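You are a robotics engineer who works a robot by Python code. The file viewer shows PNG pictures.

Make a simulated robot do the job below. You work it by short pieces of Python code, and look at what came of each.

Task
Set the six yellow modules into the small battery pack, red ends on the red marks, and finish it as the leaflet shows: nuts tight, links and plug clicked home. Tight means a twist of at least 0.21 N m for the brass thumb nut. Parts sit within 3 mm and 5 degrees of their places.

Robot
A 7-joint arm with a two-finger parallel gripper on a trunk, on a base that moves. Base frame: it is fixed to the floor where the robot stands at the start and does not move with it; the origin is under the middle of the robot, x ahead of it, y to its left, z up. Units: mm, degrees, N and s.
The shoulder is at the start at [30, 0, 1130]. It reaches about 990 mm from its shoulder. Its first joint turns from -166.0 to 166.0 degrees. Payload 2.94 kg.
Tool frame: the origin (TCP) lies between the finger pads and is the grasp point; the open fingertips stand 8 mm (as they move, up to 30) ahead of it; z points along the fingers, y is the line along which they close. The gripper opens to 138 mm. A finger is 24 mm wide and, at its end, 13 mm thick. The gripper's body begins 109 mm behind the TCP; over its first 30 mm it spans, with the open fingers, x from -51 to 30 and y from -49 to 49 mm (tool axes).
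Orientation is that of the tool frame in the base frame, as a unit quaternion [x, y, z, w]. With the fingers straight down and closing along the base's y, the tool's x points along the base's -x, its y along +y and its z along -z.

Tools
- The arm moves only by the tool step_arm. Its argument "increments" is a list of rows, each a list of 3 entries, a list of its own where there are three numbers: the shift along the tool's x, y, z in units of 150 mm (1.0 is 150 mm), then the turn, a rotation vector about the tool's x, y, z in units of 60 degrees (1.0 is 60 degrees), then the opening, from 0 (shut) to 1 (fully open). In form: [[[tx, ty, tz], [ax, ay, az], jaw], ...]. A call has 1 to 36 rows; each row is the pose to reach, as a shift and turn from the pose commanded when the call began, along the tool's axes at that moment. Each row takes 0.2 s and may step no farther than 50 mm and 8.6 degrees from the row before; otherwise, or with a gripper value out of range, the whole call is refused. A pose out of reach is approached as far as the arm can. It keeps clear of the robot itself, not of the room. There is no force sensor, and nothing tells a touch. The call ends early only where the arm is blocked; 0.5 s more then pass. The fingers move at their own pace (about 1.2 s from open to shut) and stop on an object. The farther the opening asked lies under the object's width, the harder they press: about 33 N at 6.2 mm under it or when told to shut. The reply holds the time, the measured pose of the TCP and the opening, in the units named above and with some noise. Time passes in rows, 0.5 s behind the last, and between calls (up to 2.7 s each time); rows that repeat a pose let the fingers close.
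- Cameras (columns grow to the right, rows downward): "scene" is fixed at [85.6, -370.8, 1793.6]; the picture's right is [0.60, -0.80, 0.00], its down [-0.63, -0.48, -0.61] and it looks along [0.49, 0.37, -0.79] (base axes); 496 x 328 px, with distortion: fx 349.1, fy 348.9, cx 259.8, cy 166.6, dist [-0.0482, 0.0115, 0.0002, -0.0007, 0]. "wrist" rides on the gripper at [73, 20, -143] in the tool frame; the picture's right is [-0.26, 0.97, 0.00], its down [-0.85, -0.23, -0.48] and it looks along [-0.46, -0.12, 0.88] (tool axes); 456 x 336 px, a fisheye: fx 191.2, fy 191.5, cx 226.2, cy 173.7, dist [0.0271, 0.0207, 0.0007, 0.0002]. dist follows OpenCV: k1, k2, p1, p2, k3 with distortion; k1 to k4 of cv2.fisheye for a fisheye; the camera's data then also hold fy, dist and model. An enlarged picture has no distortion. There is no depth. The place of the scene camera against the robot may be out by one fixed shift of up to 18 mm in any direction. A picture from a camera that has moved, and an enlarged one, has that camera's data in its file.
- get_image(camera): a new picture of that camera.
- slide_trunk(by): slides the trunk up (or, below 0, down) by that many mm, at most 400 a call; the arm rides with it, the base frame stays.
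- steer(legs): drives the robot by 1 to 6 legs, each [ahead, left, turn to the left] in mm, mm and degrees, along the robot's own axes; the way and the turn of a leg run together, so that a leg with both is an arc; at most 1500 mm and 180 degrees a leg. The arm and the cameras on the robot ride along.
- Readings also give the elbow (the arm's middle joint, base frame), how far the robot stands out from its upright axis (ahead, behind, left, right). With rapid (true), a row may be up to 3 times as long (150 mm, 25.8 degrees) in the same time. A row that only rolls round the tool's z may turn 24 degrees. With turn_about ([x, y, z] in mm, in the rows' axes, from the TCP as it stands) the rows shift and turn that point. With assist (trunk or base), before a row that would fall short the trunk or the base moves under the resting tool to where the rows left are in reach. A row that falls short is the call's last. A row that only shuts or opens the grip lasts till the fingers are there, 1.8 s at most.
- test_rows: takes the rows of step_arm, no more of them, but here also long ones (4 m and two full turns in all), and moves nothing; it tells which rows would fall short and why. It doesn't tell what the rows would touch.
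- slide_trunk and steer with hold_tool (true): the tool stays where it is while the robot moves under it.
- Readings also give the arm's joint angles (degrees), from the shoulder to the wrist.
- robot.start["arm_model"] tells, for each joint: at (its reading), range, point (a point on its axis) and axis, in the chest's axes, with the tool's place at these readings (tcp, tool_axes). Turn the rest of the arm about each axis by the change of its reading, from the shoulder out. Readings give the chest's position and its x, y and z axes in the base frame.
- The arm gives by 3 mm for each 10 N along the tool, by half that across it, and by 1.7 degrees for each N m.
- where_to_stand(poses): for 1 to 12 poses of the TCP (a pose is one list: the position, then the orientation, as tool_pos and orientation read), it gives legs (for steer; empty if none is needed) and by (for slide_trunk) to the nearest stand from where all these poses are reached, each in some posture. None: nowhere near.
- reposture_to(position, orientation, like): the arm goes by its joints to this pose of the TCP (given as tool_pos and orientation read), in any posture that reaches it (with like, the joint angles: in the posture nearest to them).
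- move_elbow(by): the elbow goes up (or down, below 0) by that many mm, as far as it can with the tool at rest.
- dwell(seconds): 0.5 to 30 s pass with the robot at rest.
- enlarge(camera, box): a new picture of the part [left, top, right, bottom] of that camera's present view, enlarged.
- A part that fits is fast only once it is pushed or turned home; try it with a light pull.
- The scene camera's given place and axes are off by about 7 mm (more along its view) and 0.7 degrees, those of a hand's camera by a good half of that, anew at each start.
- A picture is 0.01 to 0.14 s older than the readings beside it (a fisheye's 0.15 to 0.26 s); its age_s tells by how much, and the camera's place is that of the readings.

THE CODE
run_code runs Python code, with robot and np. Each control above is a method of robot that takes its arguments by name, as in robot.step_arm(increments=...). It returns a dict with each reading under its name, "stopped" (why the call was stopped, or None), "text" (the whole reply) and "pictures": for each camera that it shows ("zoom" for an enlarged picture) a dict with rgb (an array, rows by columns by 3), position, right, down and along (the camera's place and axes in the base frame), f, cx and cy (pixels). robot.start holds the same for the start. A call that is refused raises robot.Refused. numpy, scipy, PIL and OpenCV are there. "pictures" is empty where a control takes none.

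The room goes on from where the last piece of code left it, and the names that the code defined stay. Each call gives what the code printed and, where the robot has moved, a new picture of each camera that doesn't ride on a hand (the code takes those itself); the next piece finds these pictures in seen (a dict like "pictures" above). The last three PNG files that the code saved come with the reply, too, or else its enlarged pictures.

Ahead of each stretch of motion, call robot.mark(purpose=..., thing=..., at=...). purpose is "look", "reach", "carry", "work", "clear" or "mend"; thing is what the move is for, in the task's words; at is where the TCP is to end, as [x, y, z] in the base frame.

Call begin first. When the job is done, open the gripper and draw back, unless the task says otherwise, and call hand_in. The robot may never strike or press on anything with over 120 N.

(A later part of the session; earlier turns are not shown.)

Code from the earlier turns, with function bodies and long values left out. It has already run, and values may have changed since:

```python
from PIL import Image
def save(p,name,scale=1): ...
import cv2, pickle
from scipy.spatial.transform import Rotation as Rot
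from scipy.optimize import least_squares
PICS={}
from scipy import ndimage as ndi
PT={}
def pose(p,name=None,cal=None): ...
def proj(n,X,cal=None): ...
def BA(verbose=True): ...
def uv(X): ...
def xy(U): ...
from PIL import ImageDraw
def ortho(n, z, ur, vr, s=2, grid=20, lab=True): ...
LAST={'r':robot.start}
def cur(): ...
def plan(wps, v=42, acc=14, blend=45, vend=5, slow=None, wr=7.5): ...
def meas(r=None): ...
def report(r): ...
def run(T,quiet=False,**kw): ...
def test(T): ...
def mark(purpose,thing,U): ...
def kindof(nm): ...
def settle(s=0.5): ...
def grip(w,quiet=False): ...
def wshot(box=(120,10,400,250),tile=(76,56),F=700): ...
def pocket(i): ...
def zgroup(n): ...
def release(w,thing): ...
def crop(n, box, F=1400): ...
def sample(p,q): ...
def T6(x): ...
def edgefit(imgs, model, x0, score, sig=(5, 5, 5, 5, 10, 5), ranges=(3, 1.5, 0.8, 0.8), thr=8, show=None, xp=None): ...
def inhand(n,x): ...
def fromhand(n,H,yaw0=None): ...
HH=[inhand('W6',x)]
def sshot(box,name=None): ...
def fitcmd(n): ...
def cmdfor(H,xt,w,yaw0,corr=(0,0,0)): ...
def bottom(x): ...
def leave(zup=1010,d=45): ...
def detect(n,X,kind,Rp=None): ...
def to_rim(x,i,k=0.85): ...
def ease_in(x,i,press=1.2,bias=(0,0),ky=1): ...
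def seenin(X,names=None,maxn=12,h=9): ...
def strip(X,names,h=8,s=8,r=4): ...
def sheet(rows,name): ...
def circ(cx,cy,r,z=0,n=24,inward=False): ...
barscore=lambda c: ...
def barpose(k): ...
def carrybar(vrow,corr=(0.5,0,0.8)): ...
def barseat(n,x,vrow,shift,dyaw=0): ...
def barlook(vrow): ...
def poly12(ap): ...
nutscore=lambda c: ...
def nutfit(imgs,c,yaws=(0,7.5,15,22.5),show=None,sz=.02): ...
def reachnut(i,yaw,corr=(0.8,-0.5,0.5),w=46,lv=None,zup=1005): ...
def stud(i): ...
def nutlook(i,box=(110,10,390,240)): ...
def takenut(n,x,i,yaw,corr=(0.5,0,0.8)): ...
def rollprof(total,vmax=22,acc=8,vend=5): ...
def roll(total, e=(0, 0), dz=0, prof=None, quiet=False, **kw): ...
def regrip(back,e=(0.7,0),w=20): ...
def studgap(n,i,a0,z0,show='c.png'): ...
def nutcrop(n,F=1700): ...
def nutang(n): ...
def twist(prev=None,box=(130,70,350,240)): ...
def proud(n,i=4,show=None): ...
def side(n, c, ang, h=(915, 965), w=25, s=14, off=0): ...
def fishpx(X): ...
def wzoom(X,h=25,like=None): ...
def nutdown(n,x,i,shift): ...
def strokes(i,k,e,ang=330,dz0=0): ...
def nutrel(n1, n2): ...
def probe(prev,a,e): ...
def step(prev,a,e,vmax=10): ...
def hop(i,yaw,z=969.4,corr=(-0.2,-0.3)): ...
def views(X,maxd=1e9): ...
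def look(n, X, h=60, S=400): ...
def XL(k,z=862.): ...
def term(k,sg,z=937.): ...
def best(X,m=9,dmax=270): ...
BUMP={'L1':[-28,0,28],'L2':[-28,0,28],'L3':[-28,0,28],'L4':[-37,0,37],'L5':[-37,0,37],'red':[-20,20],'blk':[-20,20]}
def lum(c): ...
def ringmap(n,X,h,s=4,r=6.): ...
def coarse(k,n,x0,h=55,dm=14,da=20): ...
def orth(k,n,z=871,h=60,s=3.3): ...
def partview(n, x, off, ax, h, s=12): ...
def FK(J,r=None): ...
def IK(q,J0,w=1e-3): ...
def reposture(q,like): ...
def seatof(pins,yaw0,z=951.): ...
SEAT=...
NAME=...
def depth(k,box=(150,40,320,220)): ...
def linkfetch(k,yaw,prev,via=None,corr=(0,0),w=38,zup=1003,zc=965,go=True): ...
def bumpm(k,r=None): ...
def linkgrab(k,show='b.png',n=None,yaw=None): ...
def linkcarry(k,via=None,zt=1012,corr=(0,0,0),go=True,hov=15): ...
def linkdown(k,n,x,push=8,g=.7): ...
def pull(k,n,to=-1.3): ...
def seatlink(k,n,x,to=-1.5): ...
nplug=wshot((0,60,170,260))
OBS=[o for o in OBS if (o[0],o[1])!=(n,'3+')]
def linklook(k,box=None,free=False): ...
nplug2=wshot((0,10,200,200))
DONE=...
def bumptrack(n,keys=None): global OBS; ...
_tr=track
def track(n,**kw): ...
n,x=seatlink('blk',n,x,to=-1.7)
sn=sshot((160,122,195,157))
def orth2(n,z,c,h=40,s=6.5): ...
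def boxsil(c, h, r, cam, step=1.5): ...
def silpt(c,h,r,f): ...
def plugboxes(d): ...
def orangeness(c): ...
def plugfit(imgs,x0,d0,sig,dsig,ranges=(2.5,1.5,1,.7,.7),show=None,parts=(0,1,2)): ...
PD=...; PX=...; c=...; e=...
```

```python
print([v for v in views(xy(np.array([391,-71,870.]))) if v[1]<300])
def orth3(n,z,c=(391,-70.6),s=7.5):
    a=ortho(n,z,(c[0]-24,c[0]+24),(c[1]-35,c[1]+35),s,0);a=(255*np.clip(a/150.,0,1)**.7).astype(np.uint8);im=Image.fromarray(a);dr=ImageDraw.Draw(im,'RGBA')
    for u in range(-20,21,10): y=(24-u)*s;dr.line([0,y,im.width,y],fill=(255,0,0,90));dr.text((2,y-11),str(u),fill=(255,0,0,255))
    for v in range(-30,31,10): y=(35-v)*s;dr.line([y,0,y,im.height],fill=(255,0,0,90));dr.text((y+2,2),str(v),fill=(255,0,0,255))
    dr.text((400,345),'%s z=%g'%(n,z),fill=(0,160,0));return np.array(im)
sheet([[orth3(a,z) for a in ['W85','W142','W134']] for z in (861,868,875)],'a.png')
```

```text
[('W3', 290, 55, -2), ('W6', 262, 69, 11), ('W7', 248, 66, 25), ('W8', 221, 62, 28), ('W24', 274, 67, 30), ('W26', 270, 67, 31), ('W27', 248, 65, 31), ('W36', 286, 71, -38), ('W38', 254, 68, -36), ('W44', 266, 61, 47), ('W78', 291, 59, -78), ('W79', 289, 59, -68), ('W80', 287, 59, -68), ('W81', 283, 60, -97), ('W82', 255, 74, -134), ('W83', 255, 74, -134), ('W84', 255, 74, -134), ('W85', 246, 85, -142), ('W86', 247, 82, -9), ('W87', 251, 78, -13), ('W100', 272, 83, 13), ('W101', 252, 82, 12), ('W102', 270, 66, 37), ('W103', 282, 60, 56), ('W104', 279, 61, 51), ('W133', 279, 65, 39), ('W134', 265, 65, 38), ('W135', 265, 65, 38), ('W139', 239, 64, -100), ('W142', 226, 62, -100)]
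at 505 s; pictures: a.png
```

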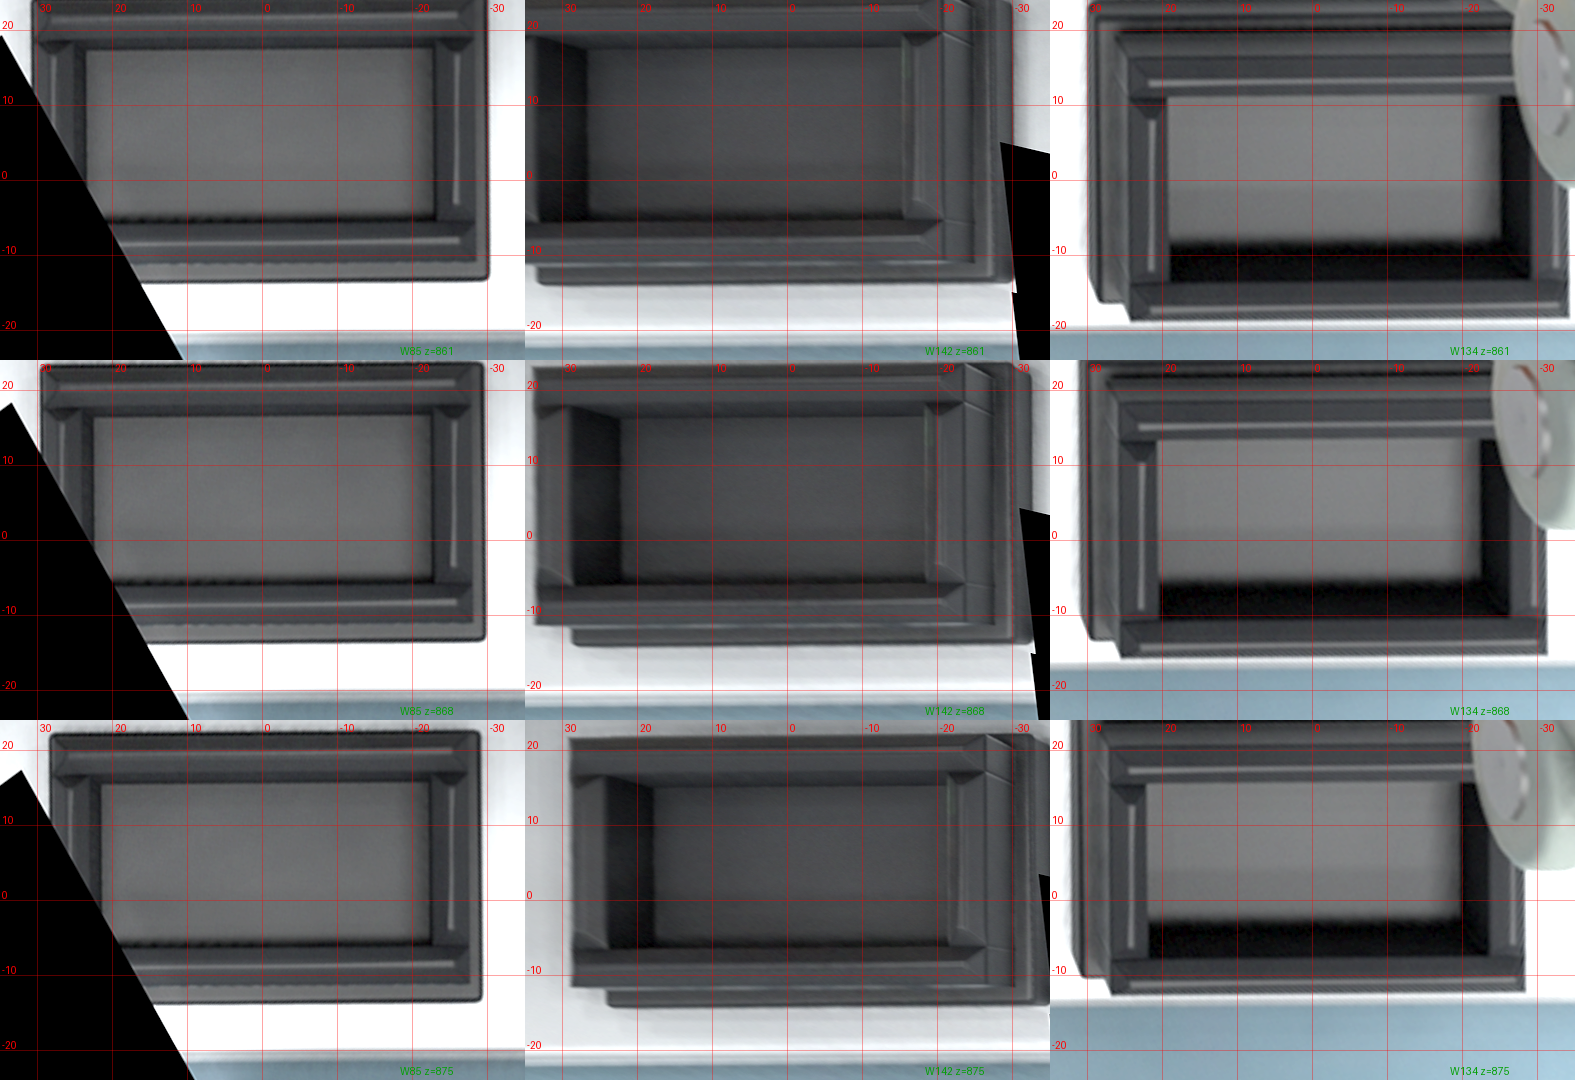

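```python
def floorobs(n,c,hl=22.6,hw=11.4):
    # floor edges whose wall faces the camera
    R,t=T6(np.r_[c,0.41,0,0]);cam=R.T@(pose(PICS[n],n)[1]-t);out=[]
    for ax,s,h,hh in [(0,1,hw,hl),(0,-1,hw,hl),(1,1,hl,hw),(1,-1,hl,hw)]:
        if (s*h-cam[ax])*s<8: continue
        P=np.zeros((9,3));P[:,ax]=s*h;P[:,1-ax]=np.linspace(-.45,.45,9)*hh;d=np.arange(-2,2.01,.1);N=np.eye(3)[ax]*s
        v=sample(PICS[n],proj(n,(P[:,None]+N*d[None,:,None])@R.T+t)).mean(2)
        if v.min()<=0: continue
        g=-ndi.gaussian_filter1d(v.mean(0),2,order=1,mode='nearest');j=g.argmax()
        if 3<j<len(d)-4 and g[j]>.8: out.append((n,ax,s,h+d[j],(s*h-cam[ax])/cam[2]))
    return out
c0=np.array([396.5,-70.6,867.5]);ob=sum([floorobs(a,c0) for a in ['W24','W26','W27','W36','W38','W44','W79','W80','W81','W82','W84','W85','W86','W87','W100','W101','W102','W103','W104','W133','W134','W139','W142']],[])
A_=[];b_=[]
for n_,ax,s,e_,sl in ob: r_=np.zeros(5);r_[ax]=1;r_[2]=sl;r_[3+ax]=s;A_.append(r_);b_.append(s*e_)
A_=np.array(A_);b_=np.array(b_);w=np.ones(len(b_))
for it in range(5): sol=np.linalg.lstsq(A_*w[:,None],b_*w,rcond=None)[0];res=A_@sol-b_;w=1/np.sqrt(1+(res/.2)**2)
print(len(ob),sol,np.median(abs(res)),c0+sol[:3],pocket((-140,0)),pocket((-141,0)))
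print([(o[0],o[1],o[2],round(r,2)) for o,r in zip(ob,res)])
S=np.r_[c0+sol[:3],.41,0,0]
br=lambda a:(255*np.clip(a/170.,0,1)**.7).astype(np.uint8)
save(np.vstack([np.hstack([br(partview('W142',S,sol[4],'side',(-22,22,-12,22),16)),br(partview('W103',S,-sol[4],'side',(-22,22,-12,22),16))]),np.hstack([br(partview('W134',S,-sol[3],'end',(-22,22,-12,22),16)),br(partview('W27',S,-sol[3],'end',(-22,22,-12,22),16))])]),'a.png')
```

```text
36 [ 0.16  0.08 -0.1  10.86 22.48] 0.07593647427068362 [396.66 -70.52 867.4 ] [397.04 -70.57   0.42   1.  ] [396.04 -70.58   0.42   1.  ]
[('W26', 1, -1, np.float64(-0.07)), ('W27', 0, -1, np.float64(0.05)), ('W27', 1, -1, np.float64(-0.07)), ('W36', 1, 1, np.float64(0.02)), ('W38', 1, 1, np.float64(-0.08)), ('W44', 0, -1, np.float64(-0.55)), ('W44', 1, -1, np.float64(-0.05)), ('W79', 0, -1, np.float64(0.03)), ('W80', 0, -1, np.float64(-0.37)), ('W82', 0, 1, np.float64(-0.01)), ('W82', 1, 1, np.float64(0.13)), ('W84', 0, 1, np.float64(-0.01)), ('W84', 1, 1, np.float64(0.13)), ('W85', 0, 1, np.float64(-0.09)), ('W85', 1, -1, np.float64(-0.0)), ('W86', 0, -1, np.float64(-0.18)), ('W86', 1, 1, np.float64(0.04)), ('W86', 1, -1, np.float64(0.0)), ('W87', 1, 1, np.float64(-0.36)), ('W87', 1, -1, np.float64(-0.2)), ('W100', 0, -1, np.float64(0.32)), ('W100', 1, 1, np.float64(-0.05)), ('W100', 1, -1, np.float64(0.11)), ('W101', 0, -1, np.float64(0.32)), ('W101', 1, 1, np.float64(0.05)), ('W101', 1, -1, np.float64(0.11)), ('W102', 0, -1, np.float64(0.14)), ('W102', 1, -1, np.float64(0.03)), ('W103', 0, -1, np.float64(-0.46)), ('W104', 1, -1, np.float64(-0.05)), ('W133', 1, -1, np.float64(0.13)), ('W134', 1, -1, np.float64(0.03)), ('W139', 0, 1, np.float64(0.0)), ('W139', 1, 1, np.float64(-0.1)), ('W142', 0, 1, np.float64(0.1)), ('W142', 1, 1, np.float64(-0.01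))]
at 505 s; pictures: a.png
```

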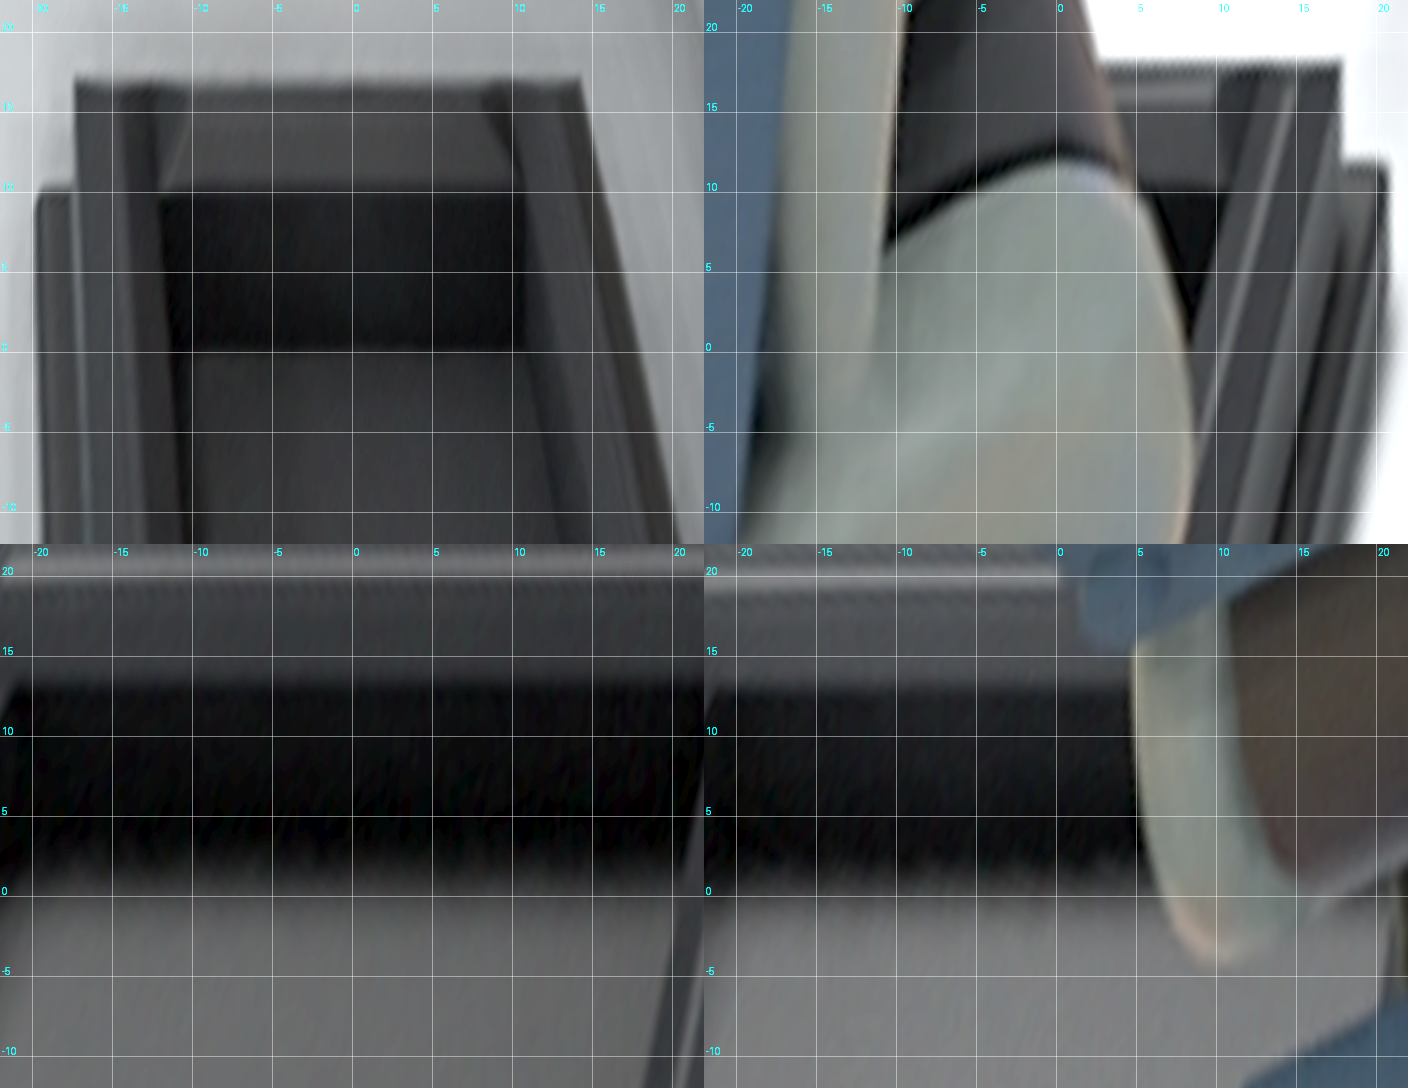

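```python
NAME['plug']='plug';NOSE=3.28
SEAT['plug']=np.array([396.5,-70.55,867.4+NOSE,-89.6,0,0])
q=cur();q[6]=34;GP=np.r_[PX[0]+.3,PX[1]-.5,912.5,PX[3],0,0,30]
T=plan([np.r_[q[:2],1002,q[3:]],[515,290,990,-58,0,0,32],np.r_[GP[:2],975,GP[3:]],GP],blend=[20,110,40],slow=(12,10),vend=3);test(T)
J=np.array(LAST['r']['joint angles'])
for t_ in T[::2]: J,_=IK(t_,J*[1,1,.5,1,.5,1,1]);print(t_[:4].round(0),J.round(0))
release(34,'black link');mark('reach','plug',GP);run(T,quiet=True);grip(4);report(settle())
n=wshot((140,60,340,240));save(PICS[n],'a.png')
x,_,c,e=plugfit([n],PX,PD,(4,4,.3,3,.01,.01),.001,show='b.png');H=inhand(n,x);HH[0]=H;print(x,c,e,fitcmd(n),'in hand',H[1],Rot.from_matrix(H[0]@np.diag([-1.,1,-1])).as_euler('ZYX',degrees=True))
```

```text
17 every row is in reach
[462.  75. 975. -90.] [ 20.   5.  -9. 133.   2.  42.  60.]
[ 472.  114. 1000.  -84.] [ 19.   1.  -3. 133.   0.  46.  62.]
[491. 192. 995. -73.] [ 12.   2.   5. 133.  -0.  45.  66.]
[497. 272. 991. -61.] [  3.   3.  11. 132.  -1.  45.  69.]
[479. 350. 986. -49.] [ -7.   4.  15. 132.  -2.  44.  72.]
[443. 422. 981. -39.] [-18.   5.  18. 132.  -2.  43.  77.]
[404. 492. 976. -28.] [-31.   9.  19. 129.  -4.  43.  81.]
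[390. 519. 932. -25.] [-40.  16.  14. 129.  -7.  36.  84.]
[390. 519. 912. -25.] [-44.  18.  10. 130.  -6.  32.  83.]
t 509.7 meas [390.09 518.75 912.2  -24.52  -0.     0.    13.8 ] meas-cmd [ 0.44 -0.39 -0.3   0.07 -0.    0.  ] J [-30.7, 19.5, 25.0, 129.8, -14.8, 33.3, 91.7] 
t 510.2 meas [390.03 518.62 912.2  -24.52  -0.11  -0.04  13.8 ] meas-cmd [ 0.38 -0.52 -0.3   0.07 -0.11 -0.04] J [-30.7, 19.5, 25.0, 129.8, -14.8, 33.3, 91.7] 
[388.85 519.39 852.   -24.66  -0.    -0.01] [87] 0.53 [ 0.13 -0.2  -0.21  0.03  0.04  0.08] in hand [ 1.08 -0.06 60.29] [0.09 0.04 0.09]
at 510 s; pictures: scene, a.png, b.png
```

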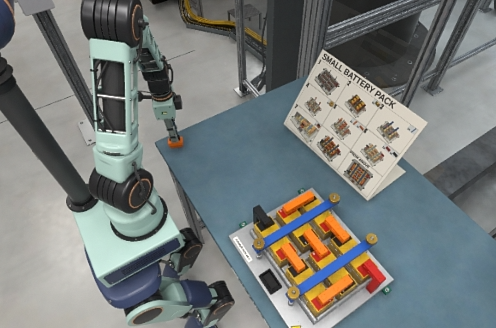

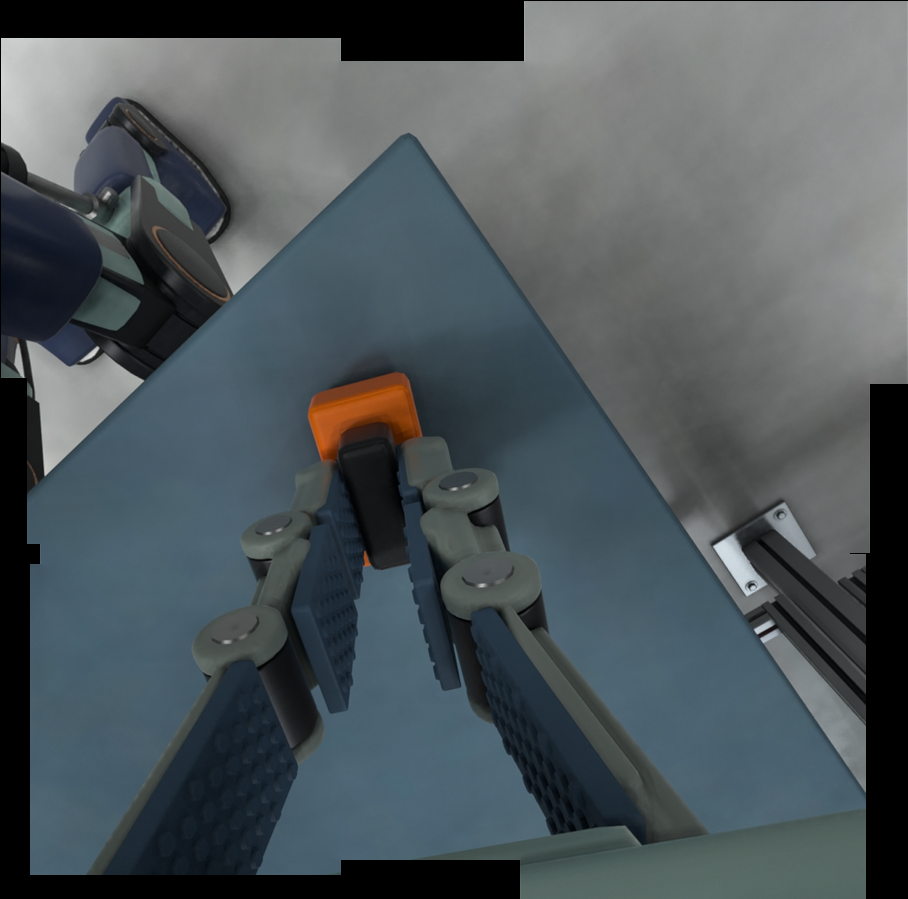

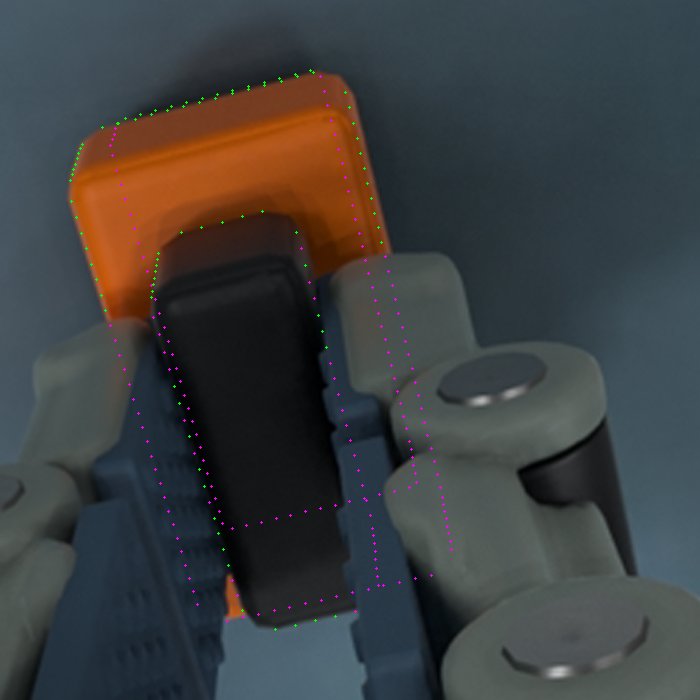

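```python
q=cur();xt=SEAT['plug']+[0,0,18,0,0,0];tgt=cmdfor(HH[0],xt,4,-90,(0.3,-.3,0));print(tgt)
T=plan([np.r_[q[:2],960,q[3:]],[530,290,1005,-50,0,0,4],[505,50,1036,-76,0,0,4],np.r_[tgt[:2],1036,tgt[3:]],tgt],blend=[30,110,75,42],slow=(10,8),vend=3);test(T)
J=np.array(LAST['r']['joint angles'])
for t_ in T: J,_=IK(t_,J*[1,1,.8,1,.8,1,1]);print(t_[:4].round(0),'bottom',round(t_[2]-63.6),J.round(0))
```

```text
[396.77 -71.88 948.97 -89.51   0.04   0.09   4.  ]
22 every row is in reach
[390. 519. 923. -25.] bottom 860 [-33.  18.  23. 129. -12.  35.  89.]
[391. 516. 947. -25.] bottom 884 [-33.  14.  21. 129.  -8.  39.  86.]
[408. 490. 966. -28.] bottom 902 [-32.  10.  17. 130.  -5.  41.  80.]
[429. 455. 973. -32.] bottom 909 [-29.   8.  13. 131.  -3.  42.  76.]
[451. 420. 980. -36.] bottom 916 [-26.   6.   8. 131.  -1.  43.  72.]
[472. 385. 986. -40.] bottom 923 [-23.   5.   4. 131.  -1.  44.  68.]
[492. 349. 993. -43.] bottom 930 [-20.   5.   1. 130.  -0.  45.  64.]
[ 506.  310. 1000.  -48.] bottom 936 [-16.   4.  -3. 129.   0.  47.  61.]
[ 516.  270. 1006.  -52.] bottom 943 [-12.   4.  -6. 128.   1.  48.  58.]
[ 520.  229. 1013.  -57.] bottom 949 [ -8.   4.  -8. 127.   1.  49.  56.]
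[ 519.  188. 1018.  -61.] bottom 955 [ -3.   3. -11. 126.   1.  50.  53.]
[ 515.  147. 1023.  -65.] bottom 960 [  1.   3. -13. 125.   1.  51.  51.]
[ 510.  106. 1029.  -70.] bottom 965 [  6.   4. -15. 124.   1.  52.  48.]
[ 499.   66. 1033.  -74.] bottom 969 [ 11.   5. -16. 122.   2.  53.  46.]
[ 481.   29. 1035.  -78.] bottom 972 [ 17.   5. -18. 122.   2.  54.  43.]
[ 457.   -5. 1036.  -82.] bottom 972 [ 22.   5. -19. 122.   2.  54.  40.]
[ 429.  -36. 1036.  -85.] bottom 972 [ 28.   5. -20. 121.   2.  54.  37.]
[ 403.  -65. 1025.  -89.] bottom 961 [ 33.   7. -21. 121.   3.  52.  33.]
[397. -72. 990. -90.] bottom 926 [ 37.  11. -19. 124.   5.  46.  31.]
[397. -72. 967. -90.] bottom 903 [ 39.  13. -16. 125.   5.  42.  31.]
[397. -72. 956. -90.] bottom 892 [ 41.  14. -14. 126.   5.  41.  31.]
[397. -72. 949. -90.] bottom 885 [ 43.  15. -13. 126.   5.  39.  31.]
at 510 s; pictures: scene
```

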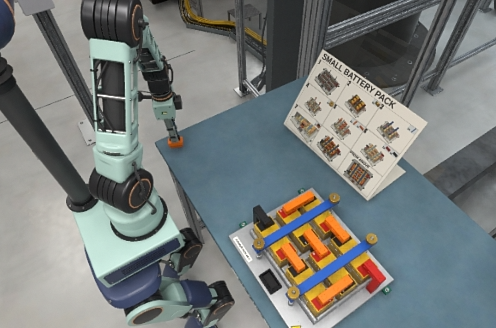

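```python
def pluglook(box=(100,10,400,250),sig=(4,4,.1,3,.1,.1)):
    n=wshot(box);track(n,show=None);BA(False);save(PICS[n],'a.png',.6)
    x,_,c,e=plugfit([n],fromhand(n,HH[0]),PD,sig,.001,ranges=(1.5,1,.7,.7),show='b.png');H=inhand(n,x);d=x-SEAT['plug']
    print(n,'fit-cmd',fitcmd(n),[o[1] for o in OBS if o[0]==n],'plug',x,c,e,'moved in hand',H[1]-HH[0][1],Rot.from_matrix(H[0]@HH[0][0].T).as_rotvec(degrees=True),'\n   plug-seat',d);return n,x
mark('carry','plug',tgt-[0,0,18,0,0,0,0]);run(T,quiet=True);report(settle());n,x=pluglook()
print('free fit',plugfit([n],x,PD,(4,4,2,3,4,.3),.001,ranges=(1,.7,.7))[0]-SEAT['plug'])
```

```text
t 515.6 meas [396.78 -69.99 949.7  -89.58   0.16   0.03  13.8 ] meas-cmd [ 0.    1.89  0.73 -0.08  0.12 -0.06] J [35.1, 15.6, -21.1, 126.0, 8.6, 39.7, 27.7] 
W154 fit-cmd [-0.95  1.24 -0.01 -0.15  0.08 -0.13] ['5+', '2+', '2-', 'qL1x0', 'qL1x1', 'qL1x2', 'qL3x0', 'qL3x1', 'qL3x2'] plug [394.63 -69.5  888.69 -94.95  -0.06  -0.13] [45] 0.61 moved in hand [ 0.2  -1.08 -0.02] [0.02 0.02 5.21] 
   plug-seat [-1.87  1.05 18.01 -5.35 -0.06 -0.13]
free fit [-1.38  5.28 18.75 -5.49  6.56  0.04]
at 516 s; pictures: scene, a.png, b.png
```

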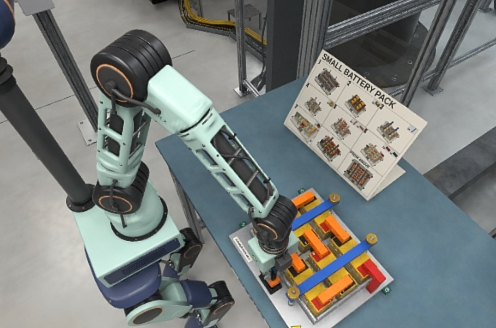

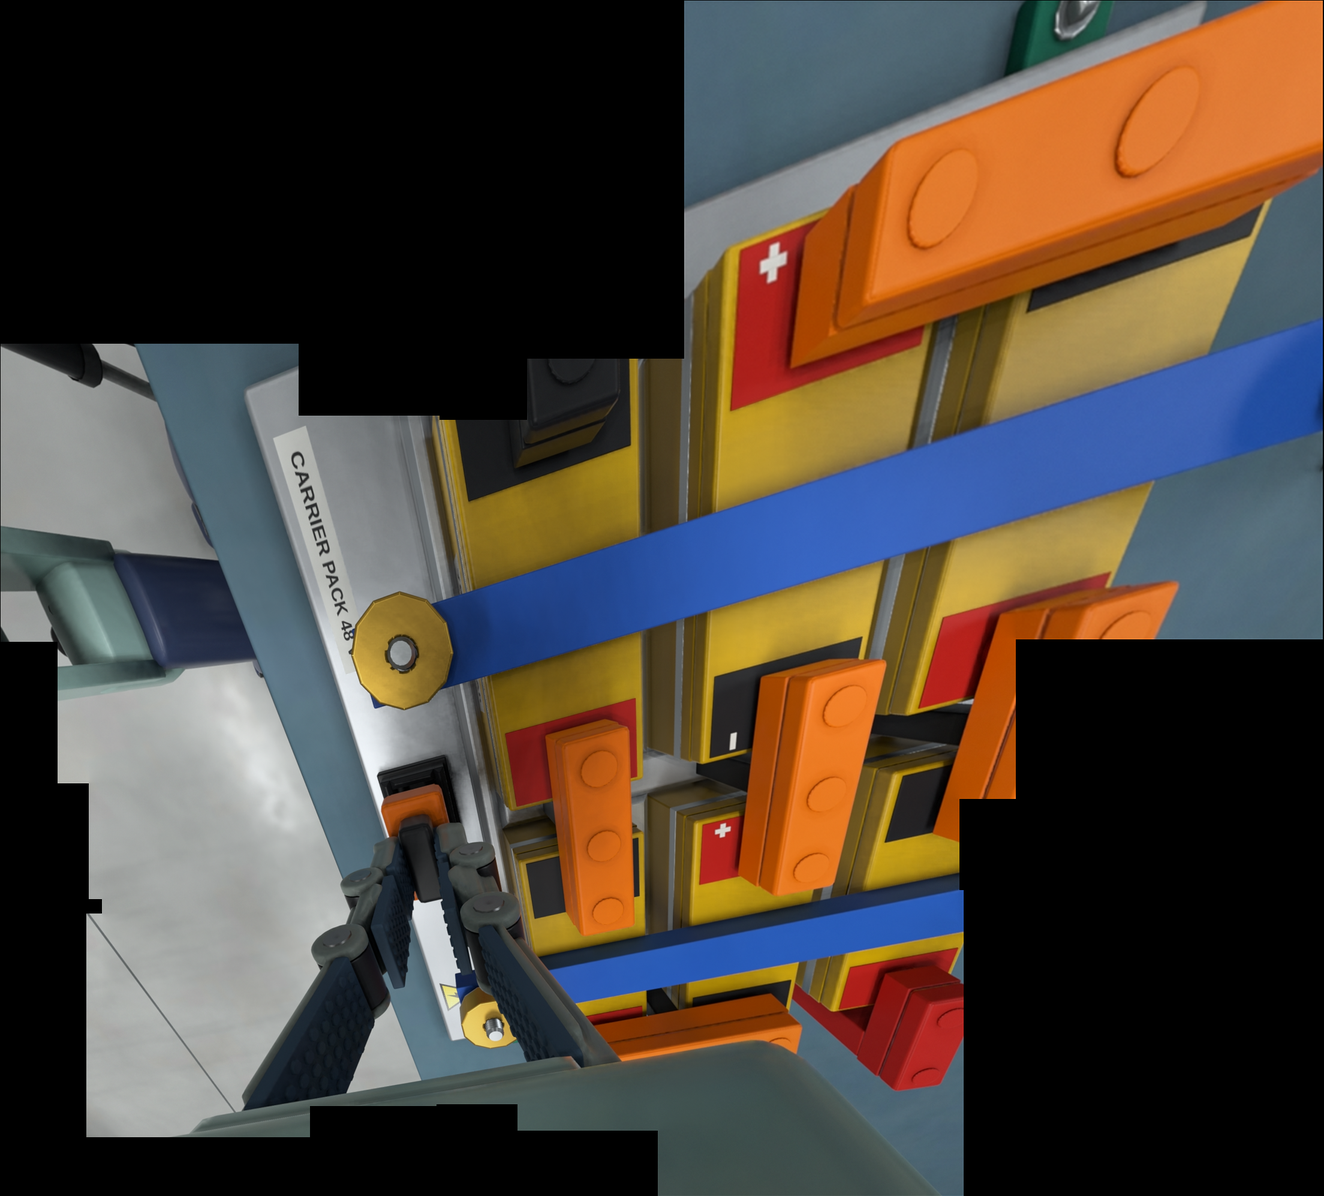

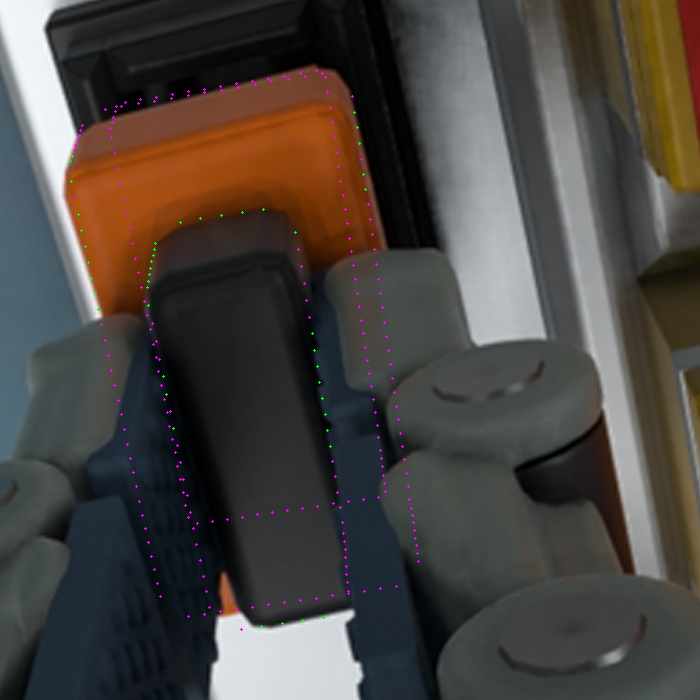

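```python
n0='W153';print(n0 in PICS,n)
qa=proj(n0,T6(fromhand(n0,HH[0]))[1]);p0=PICS[n0];cx_,cy_=(qa[0]-p0['cx'])/p0['f'],(qa[1]-p0['cy'])/p0['f'];bx=(cx_-.13,cy_-.14,cx_+.13,cy_+.22)
a,b=crop(n0,bx,2200),crop(n,bx,2200);ga,gb=[cv2.cvtColor(i,cv2.COLOR_RGB2GRAY) for i in (a,b)]
ea=cv2.Canny(cv2.GaussianBlur(a,(0,0),1.5),12,30);ov=b.copy();ov[ea>0]=(0,255,0)
save(np.hstack([a,b,ov]),'a.png')
x=fromhand(n,HH[0]);print(x-SEAT['plug'])
```

```text
True W154
[-0.78  0.86 17.99 -0.15 -0.08 -0.13]
at 516 s; pictures: a.png
```

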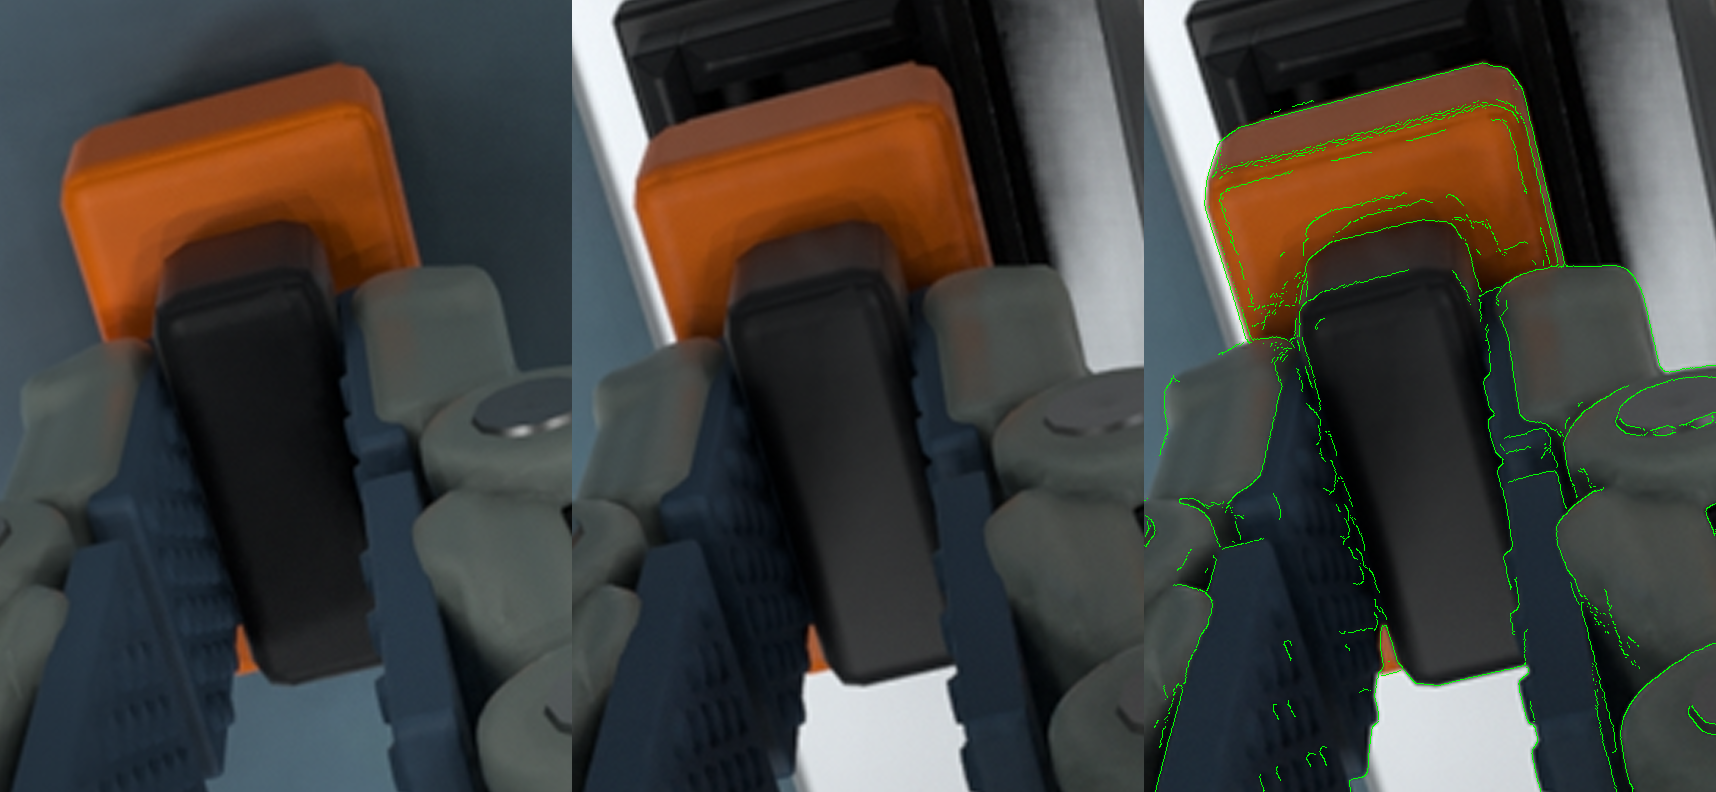

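```python
def pluglook(box=(130,10,380,250)):
    n=wshot(box);track(n,show=None);BA(False);save(PICS[n],'a.png',.6);x=fromhand(n,HH[0]);b=crop(n,bx,2200);ov=b.copy();ov[ea>0]=(0,255,0);save(np.hstack([b,ov]),'b.png')
    print(n,'fit-cmd',fitcmd(n),sum(o[0]==n for o in OBS),'marks; plug-seat',x-SEAT['plug']);return n,x
q=cur();d=x-SEAT['plug'];d0=fitcmd(n)[2];gap=d[2]
q1=q.copy();q1[:2]-=.7*d[:2];q1[2]-=3;q2=q1.copy();q2[2]=q[2]-gap+6
run(np.vstack([plan([q1],v=3,acc=3,vend=2),np.linspace(q1,q2,4)[1:]]))
if meas()[2]-cur()[2]-d0>3.2: print('CAUGHT');settle()
else:
    q3=q2.copy();q3[2]=q[2]-gap-10;mark('work','plug',q3);run(plan([q3],v=4,acc=4,vend=2),quiet=True);report(settle())
n,x=pluglook()
```

```text
t 516.7 meas [396.89 -71.76 938.9  -89.58   0.16   0.03  13.8 ] meas-cmd [-0.43  0.73  1.92 -0.08  0.12 -0.06] J [35.5, 17.1, -20.7, 126.0, 9.6, 38.3, 26.9] 
t 518.4 meas [396.45 -70.85 930.5  -89.49  -0.09   0.07  13.8 ] meas-cmd [-0.87  1.63  9.52  0.02 -0.14 -0.03] J [38.3, 18.2, -17.9, 126.2, 9.4, 37.0, 27.0] 
W155 fit-cmd [-1.34  1.19  9.38 -0.06 -0.07 -0.04] 4 marks; plug-seat [-0.53  0.36 -0.6  -0.06  0.07 -0.04]
at 518 s; pictures: scene, a.png, b.png
```

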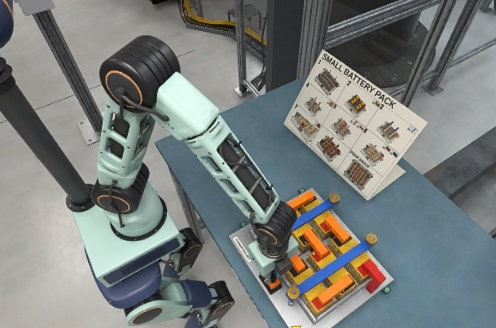

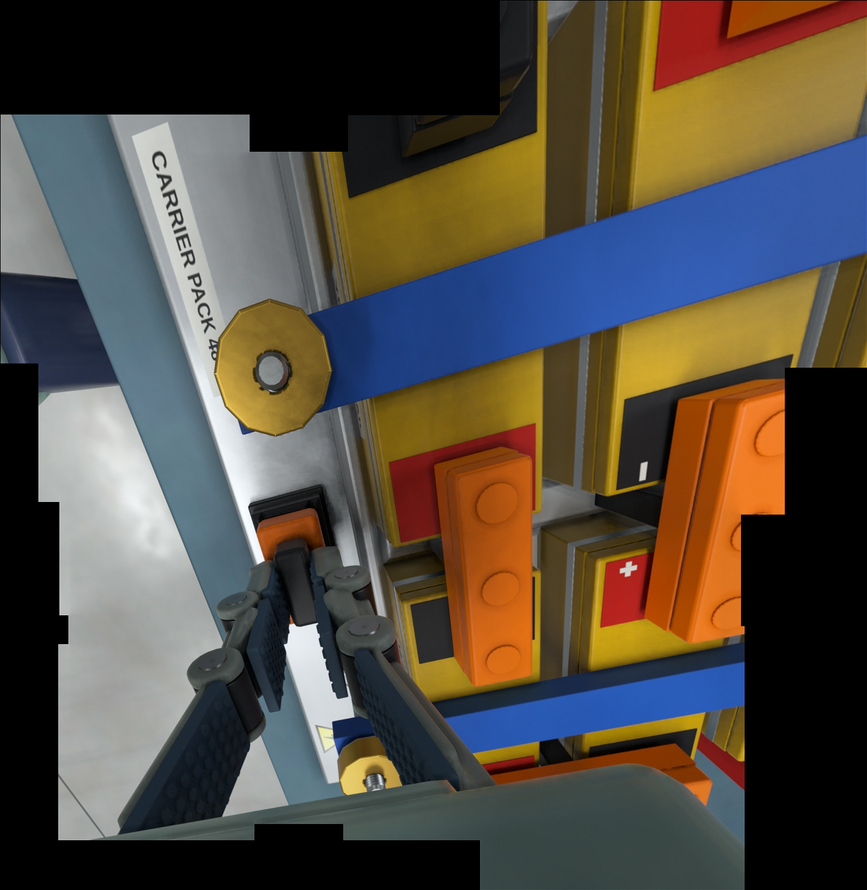

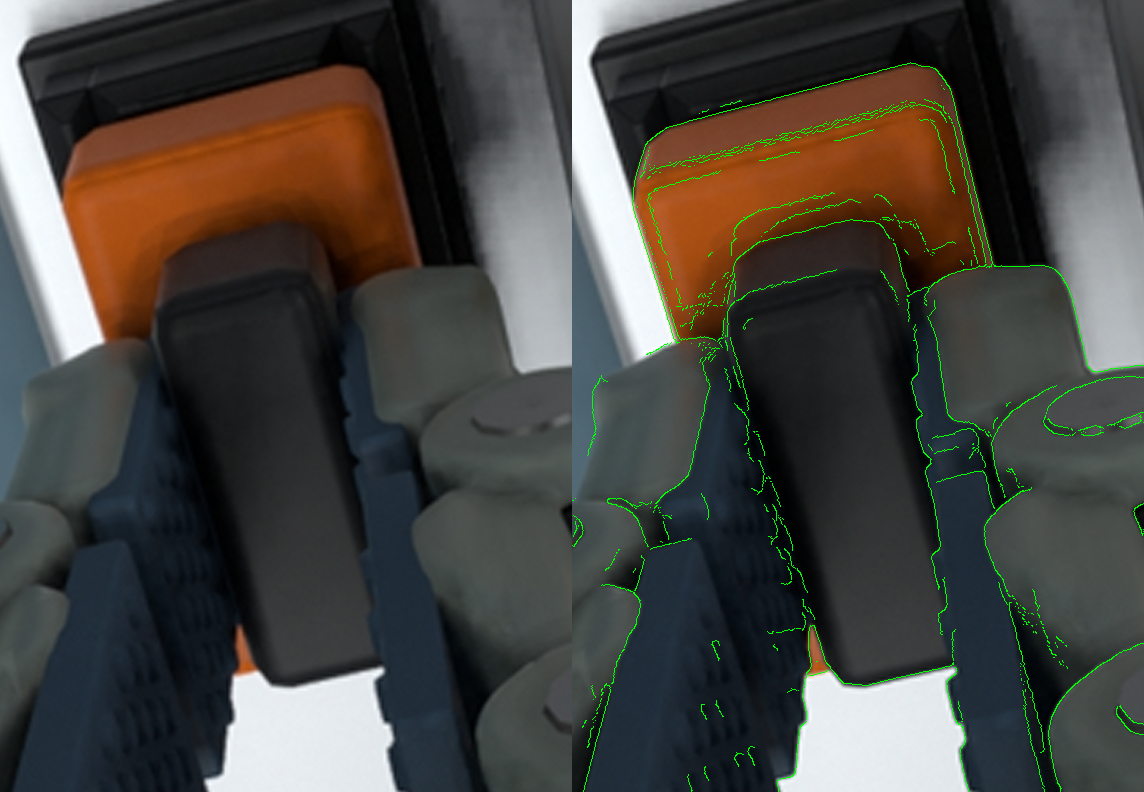

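```python
z1=x[2];q=cur();q[2]+=fitcmd(n)[2]+1.8;mark('work','plug',q);run(plan([q],v=5,acc=3,vend=1),quiet=True);report(settle());n,x=pluglook();print('rose by %.2f'%(x[2]-z1))
```

```text
t 519.7 meas [396.45 -70.85 930.5  -89.49  -0.07  -0.09  13.8 ] meas-cmd [-0.87  1.63 -1.66  0.02 -0.11 -0.19] J [38.2, 17.9, -18.0, 126.5, 9.2, 36.9, 27.1] 
W156 fit-cmd [-1.33  1.21 -1.78 -0.07 -0.11 -0.09] 5 marks; plug-seat [-0.57  0.42 -0.58 -0.07  0.11 -0.09]
rose by 0.02
at 520 s; pictures: scene, a.png, b.png
```

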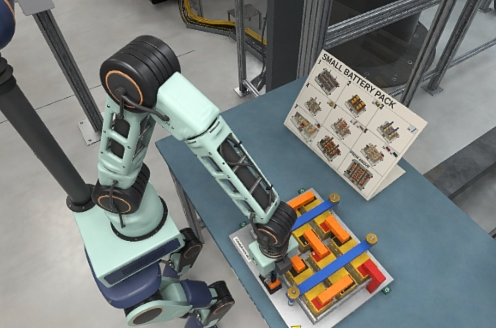

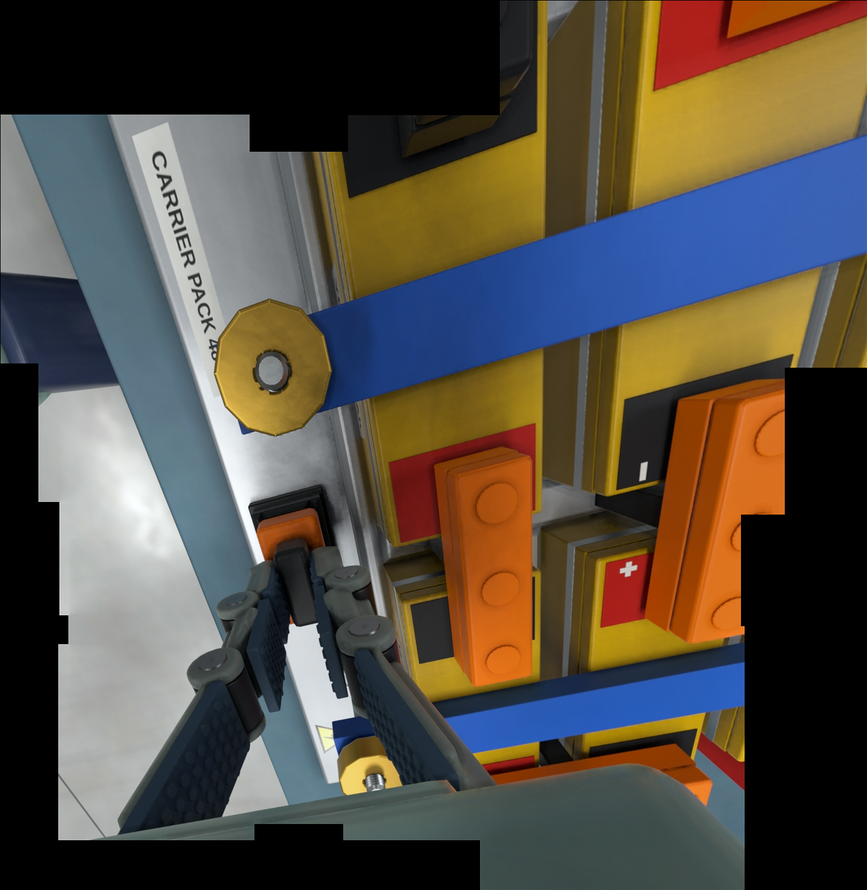

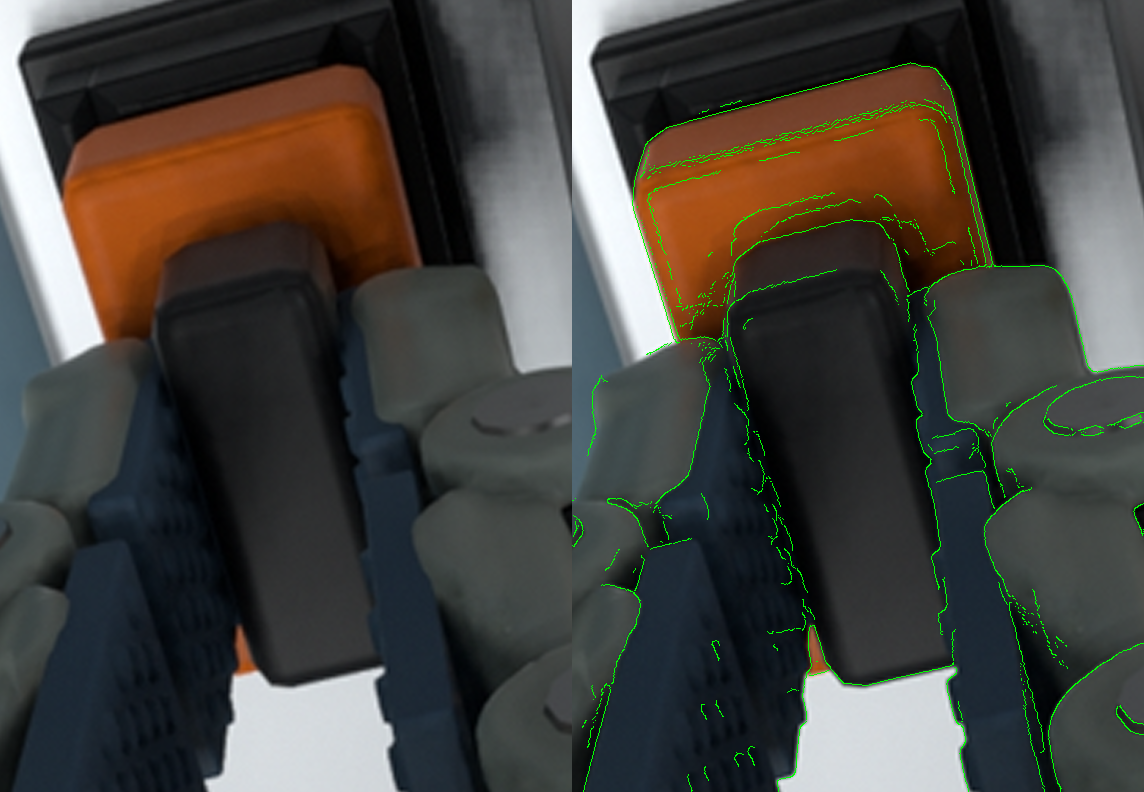

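```python
q=cur();q[6]=28;END=[500,150,1060,-89.5,0,0,80]
T=plan([np.r_[q[:2],1035,q[3:]],END],blend=30,vend=4);T[:,6]=np.where(T[:,2]<1000,28,T[:,6]);test(T)
mark('clear','plug',END);grip(28,quiet=True);run(T,quiet=True);report(settle())
n=wshot((110,30,370,250));track(n,show=None);BA(False);save(PICS[n],'b.png')
sn=sshot((222,180,402,328));save(PICS[sn],'a.png',1.3)
```

```text
11 every row is in reach
t 524.0 meas [ 501.86  151.89 1058.1   -89.65   -0.25    0.04   80.1 ] meas-cmd [ 1.86  1.89 -1.9  -0.15 -0.25  0.04] J [13.7, -1.9, -0.5, 124.6, 0.3, 57.4, 75.7]
at 524 s; pictures: scene, b.png, a.png
```

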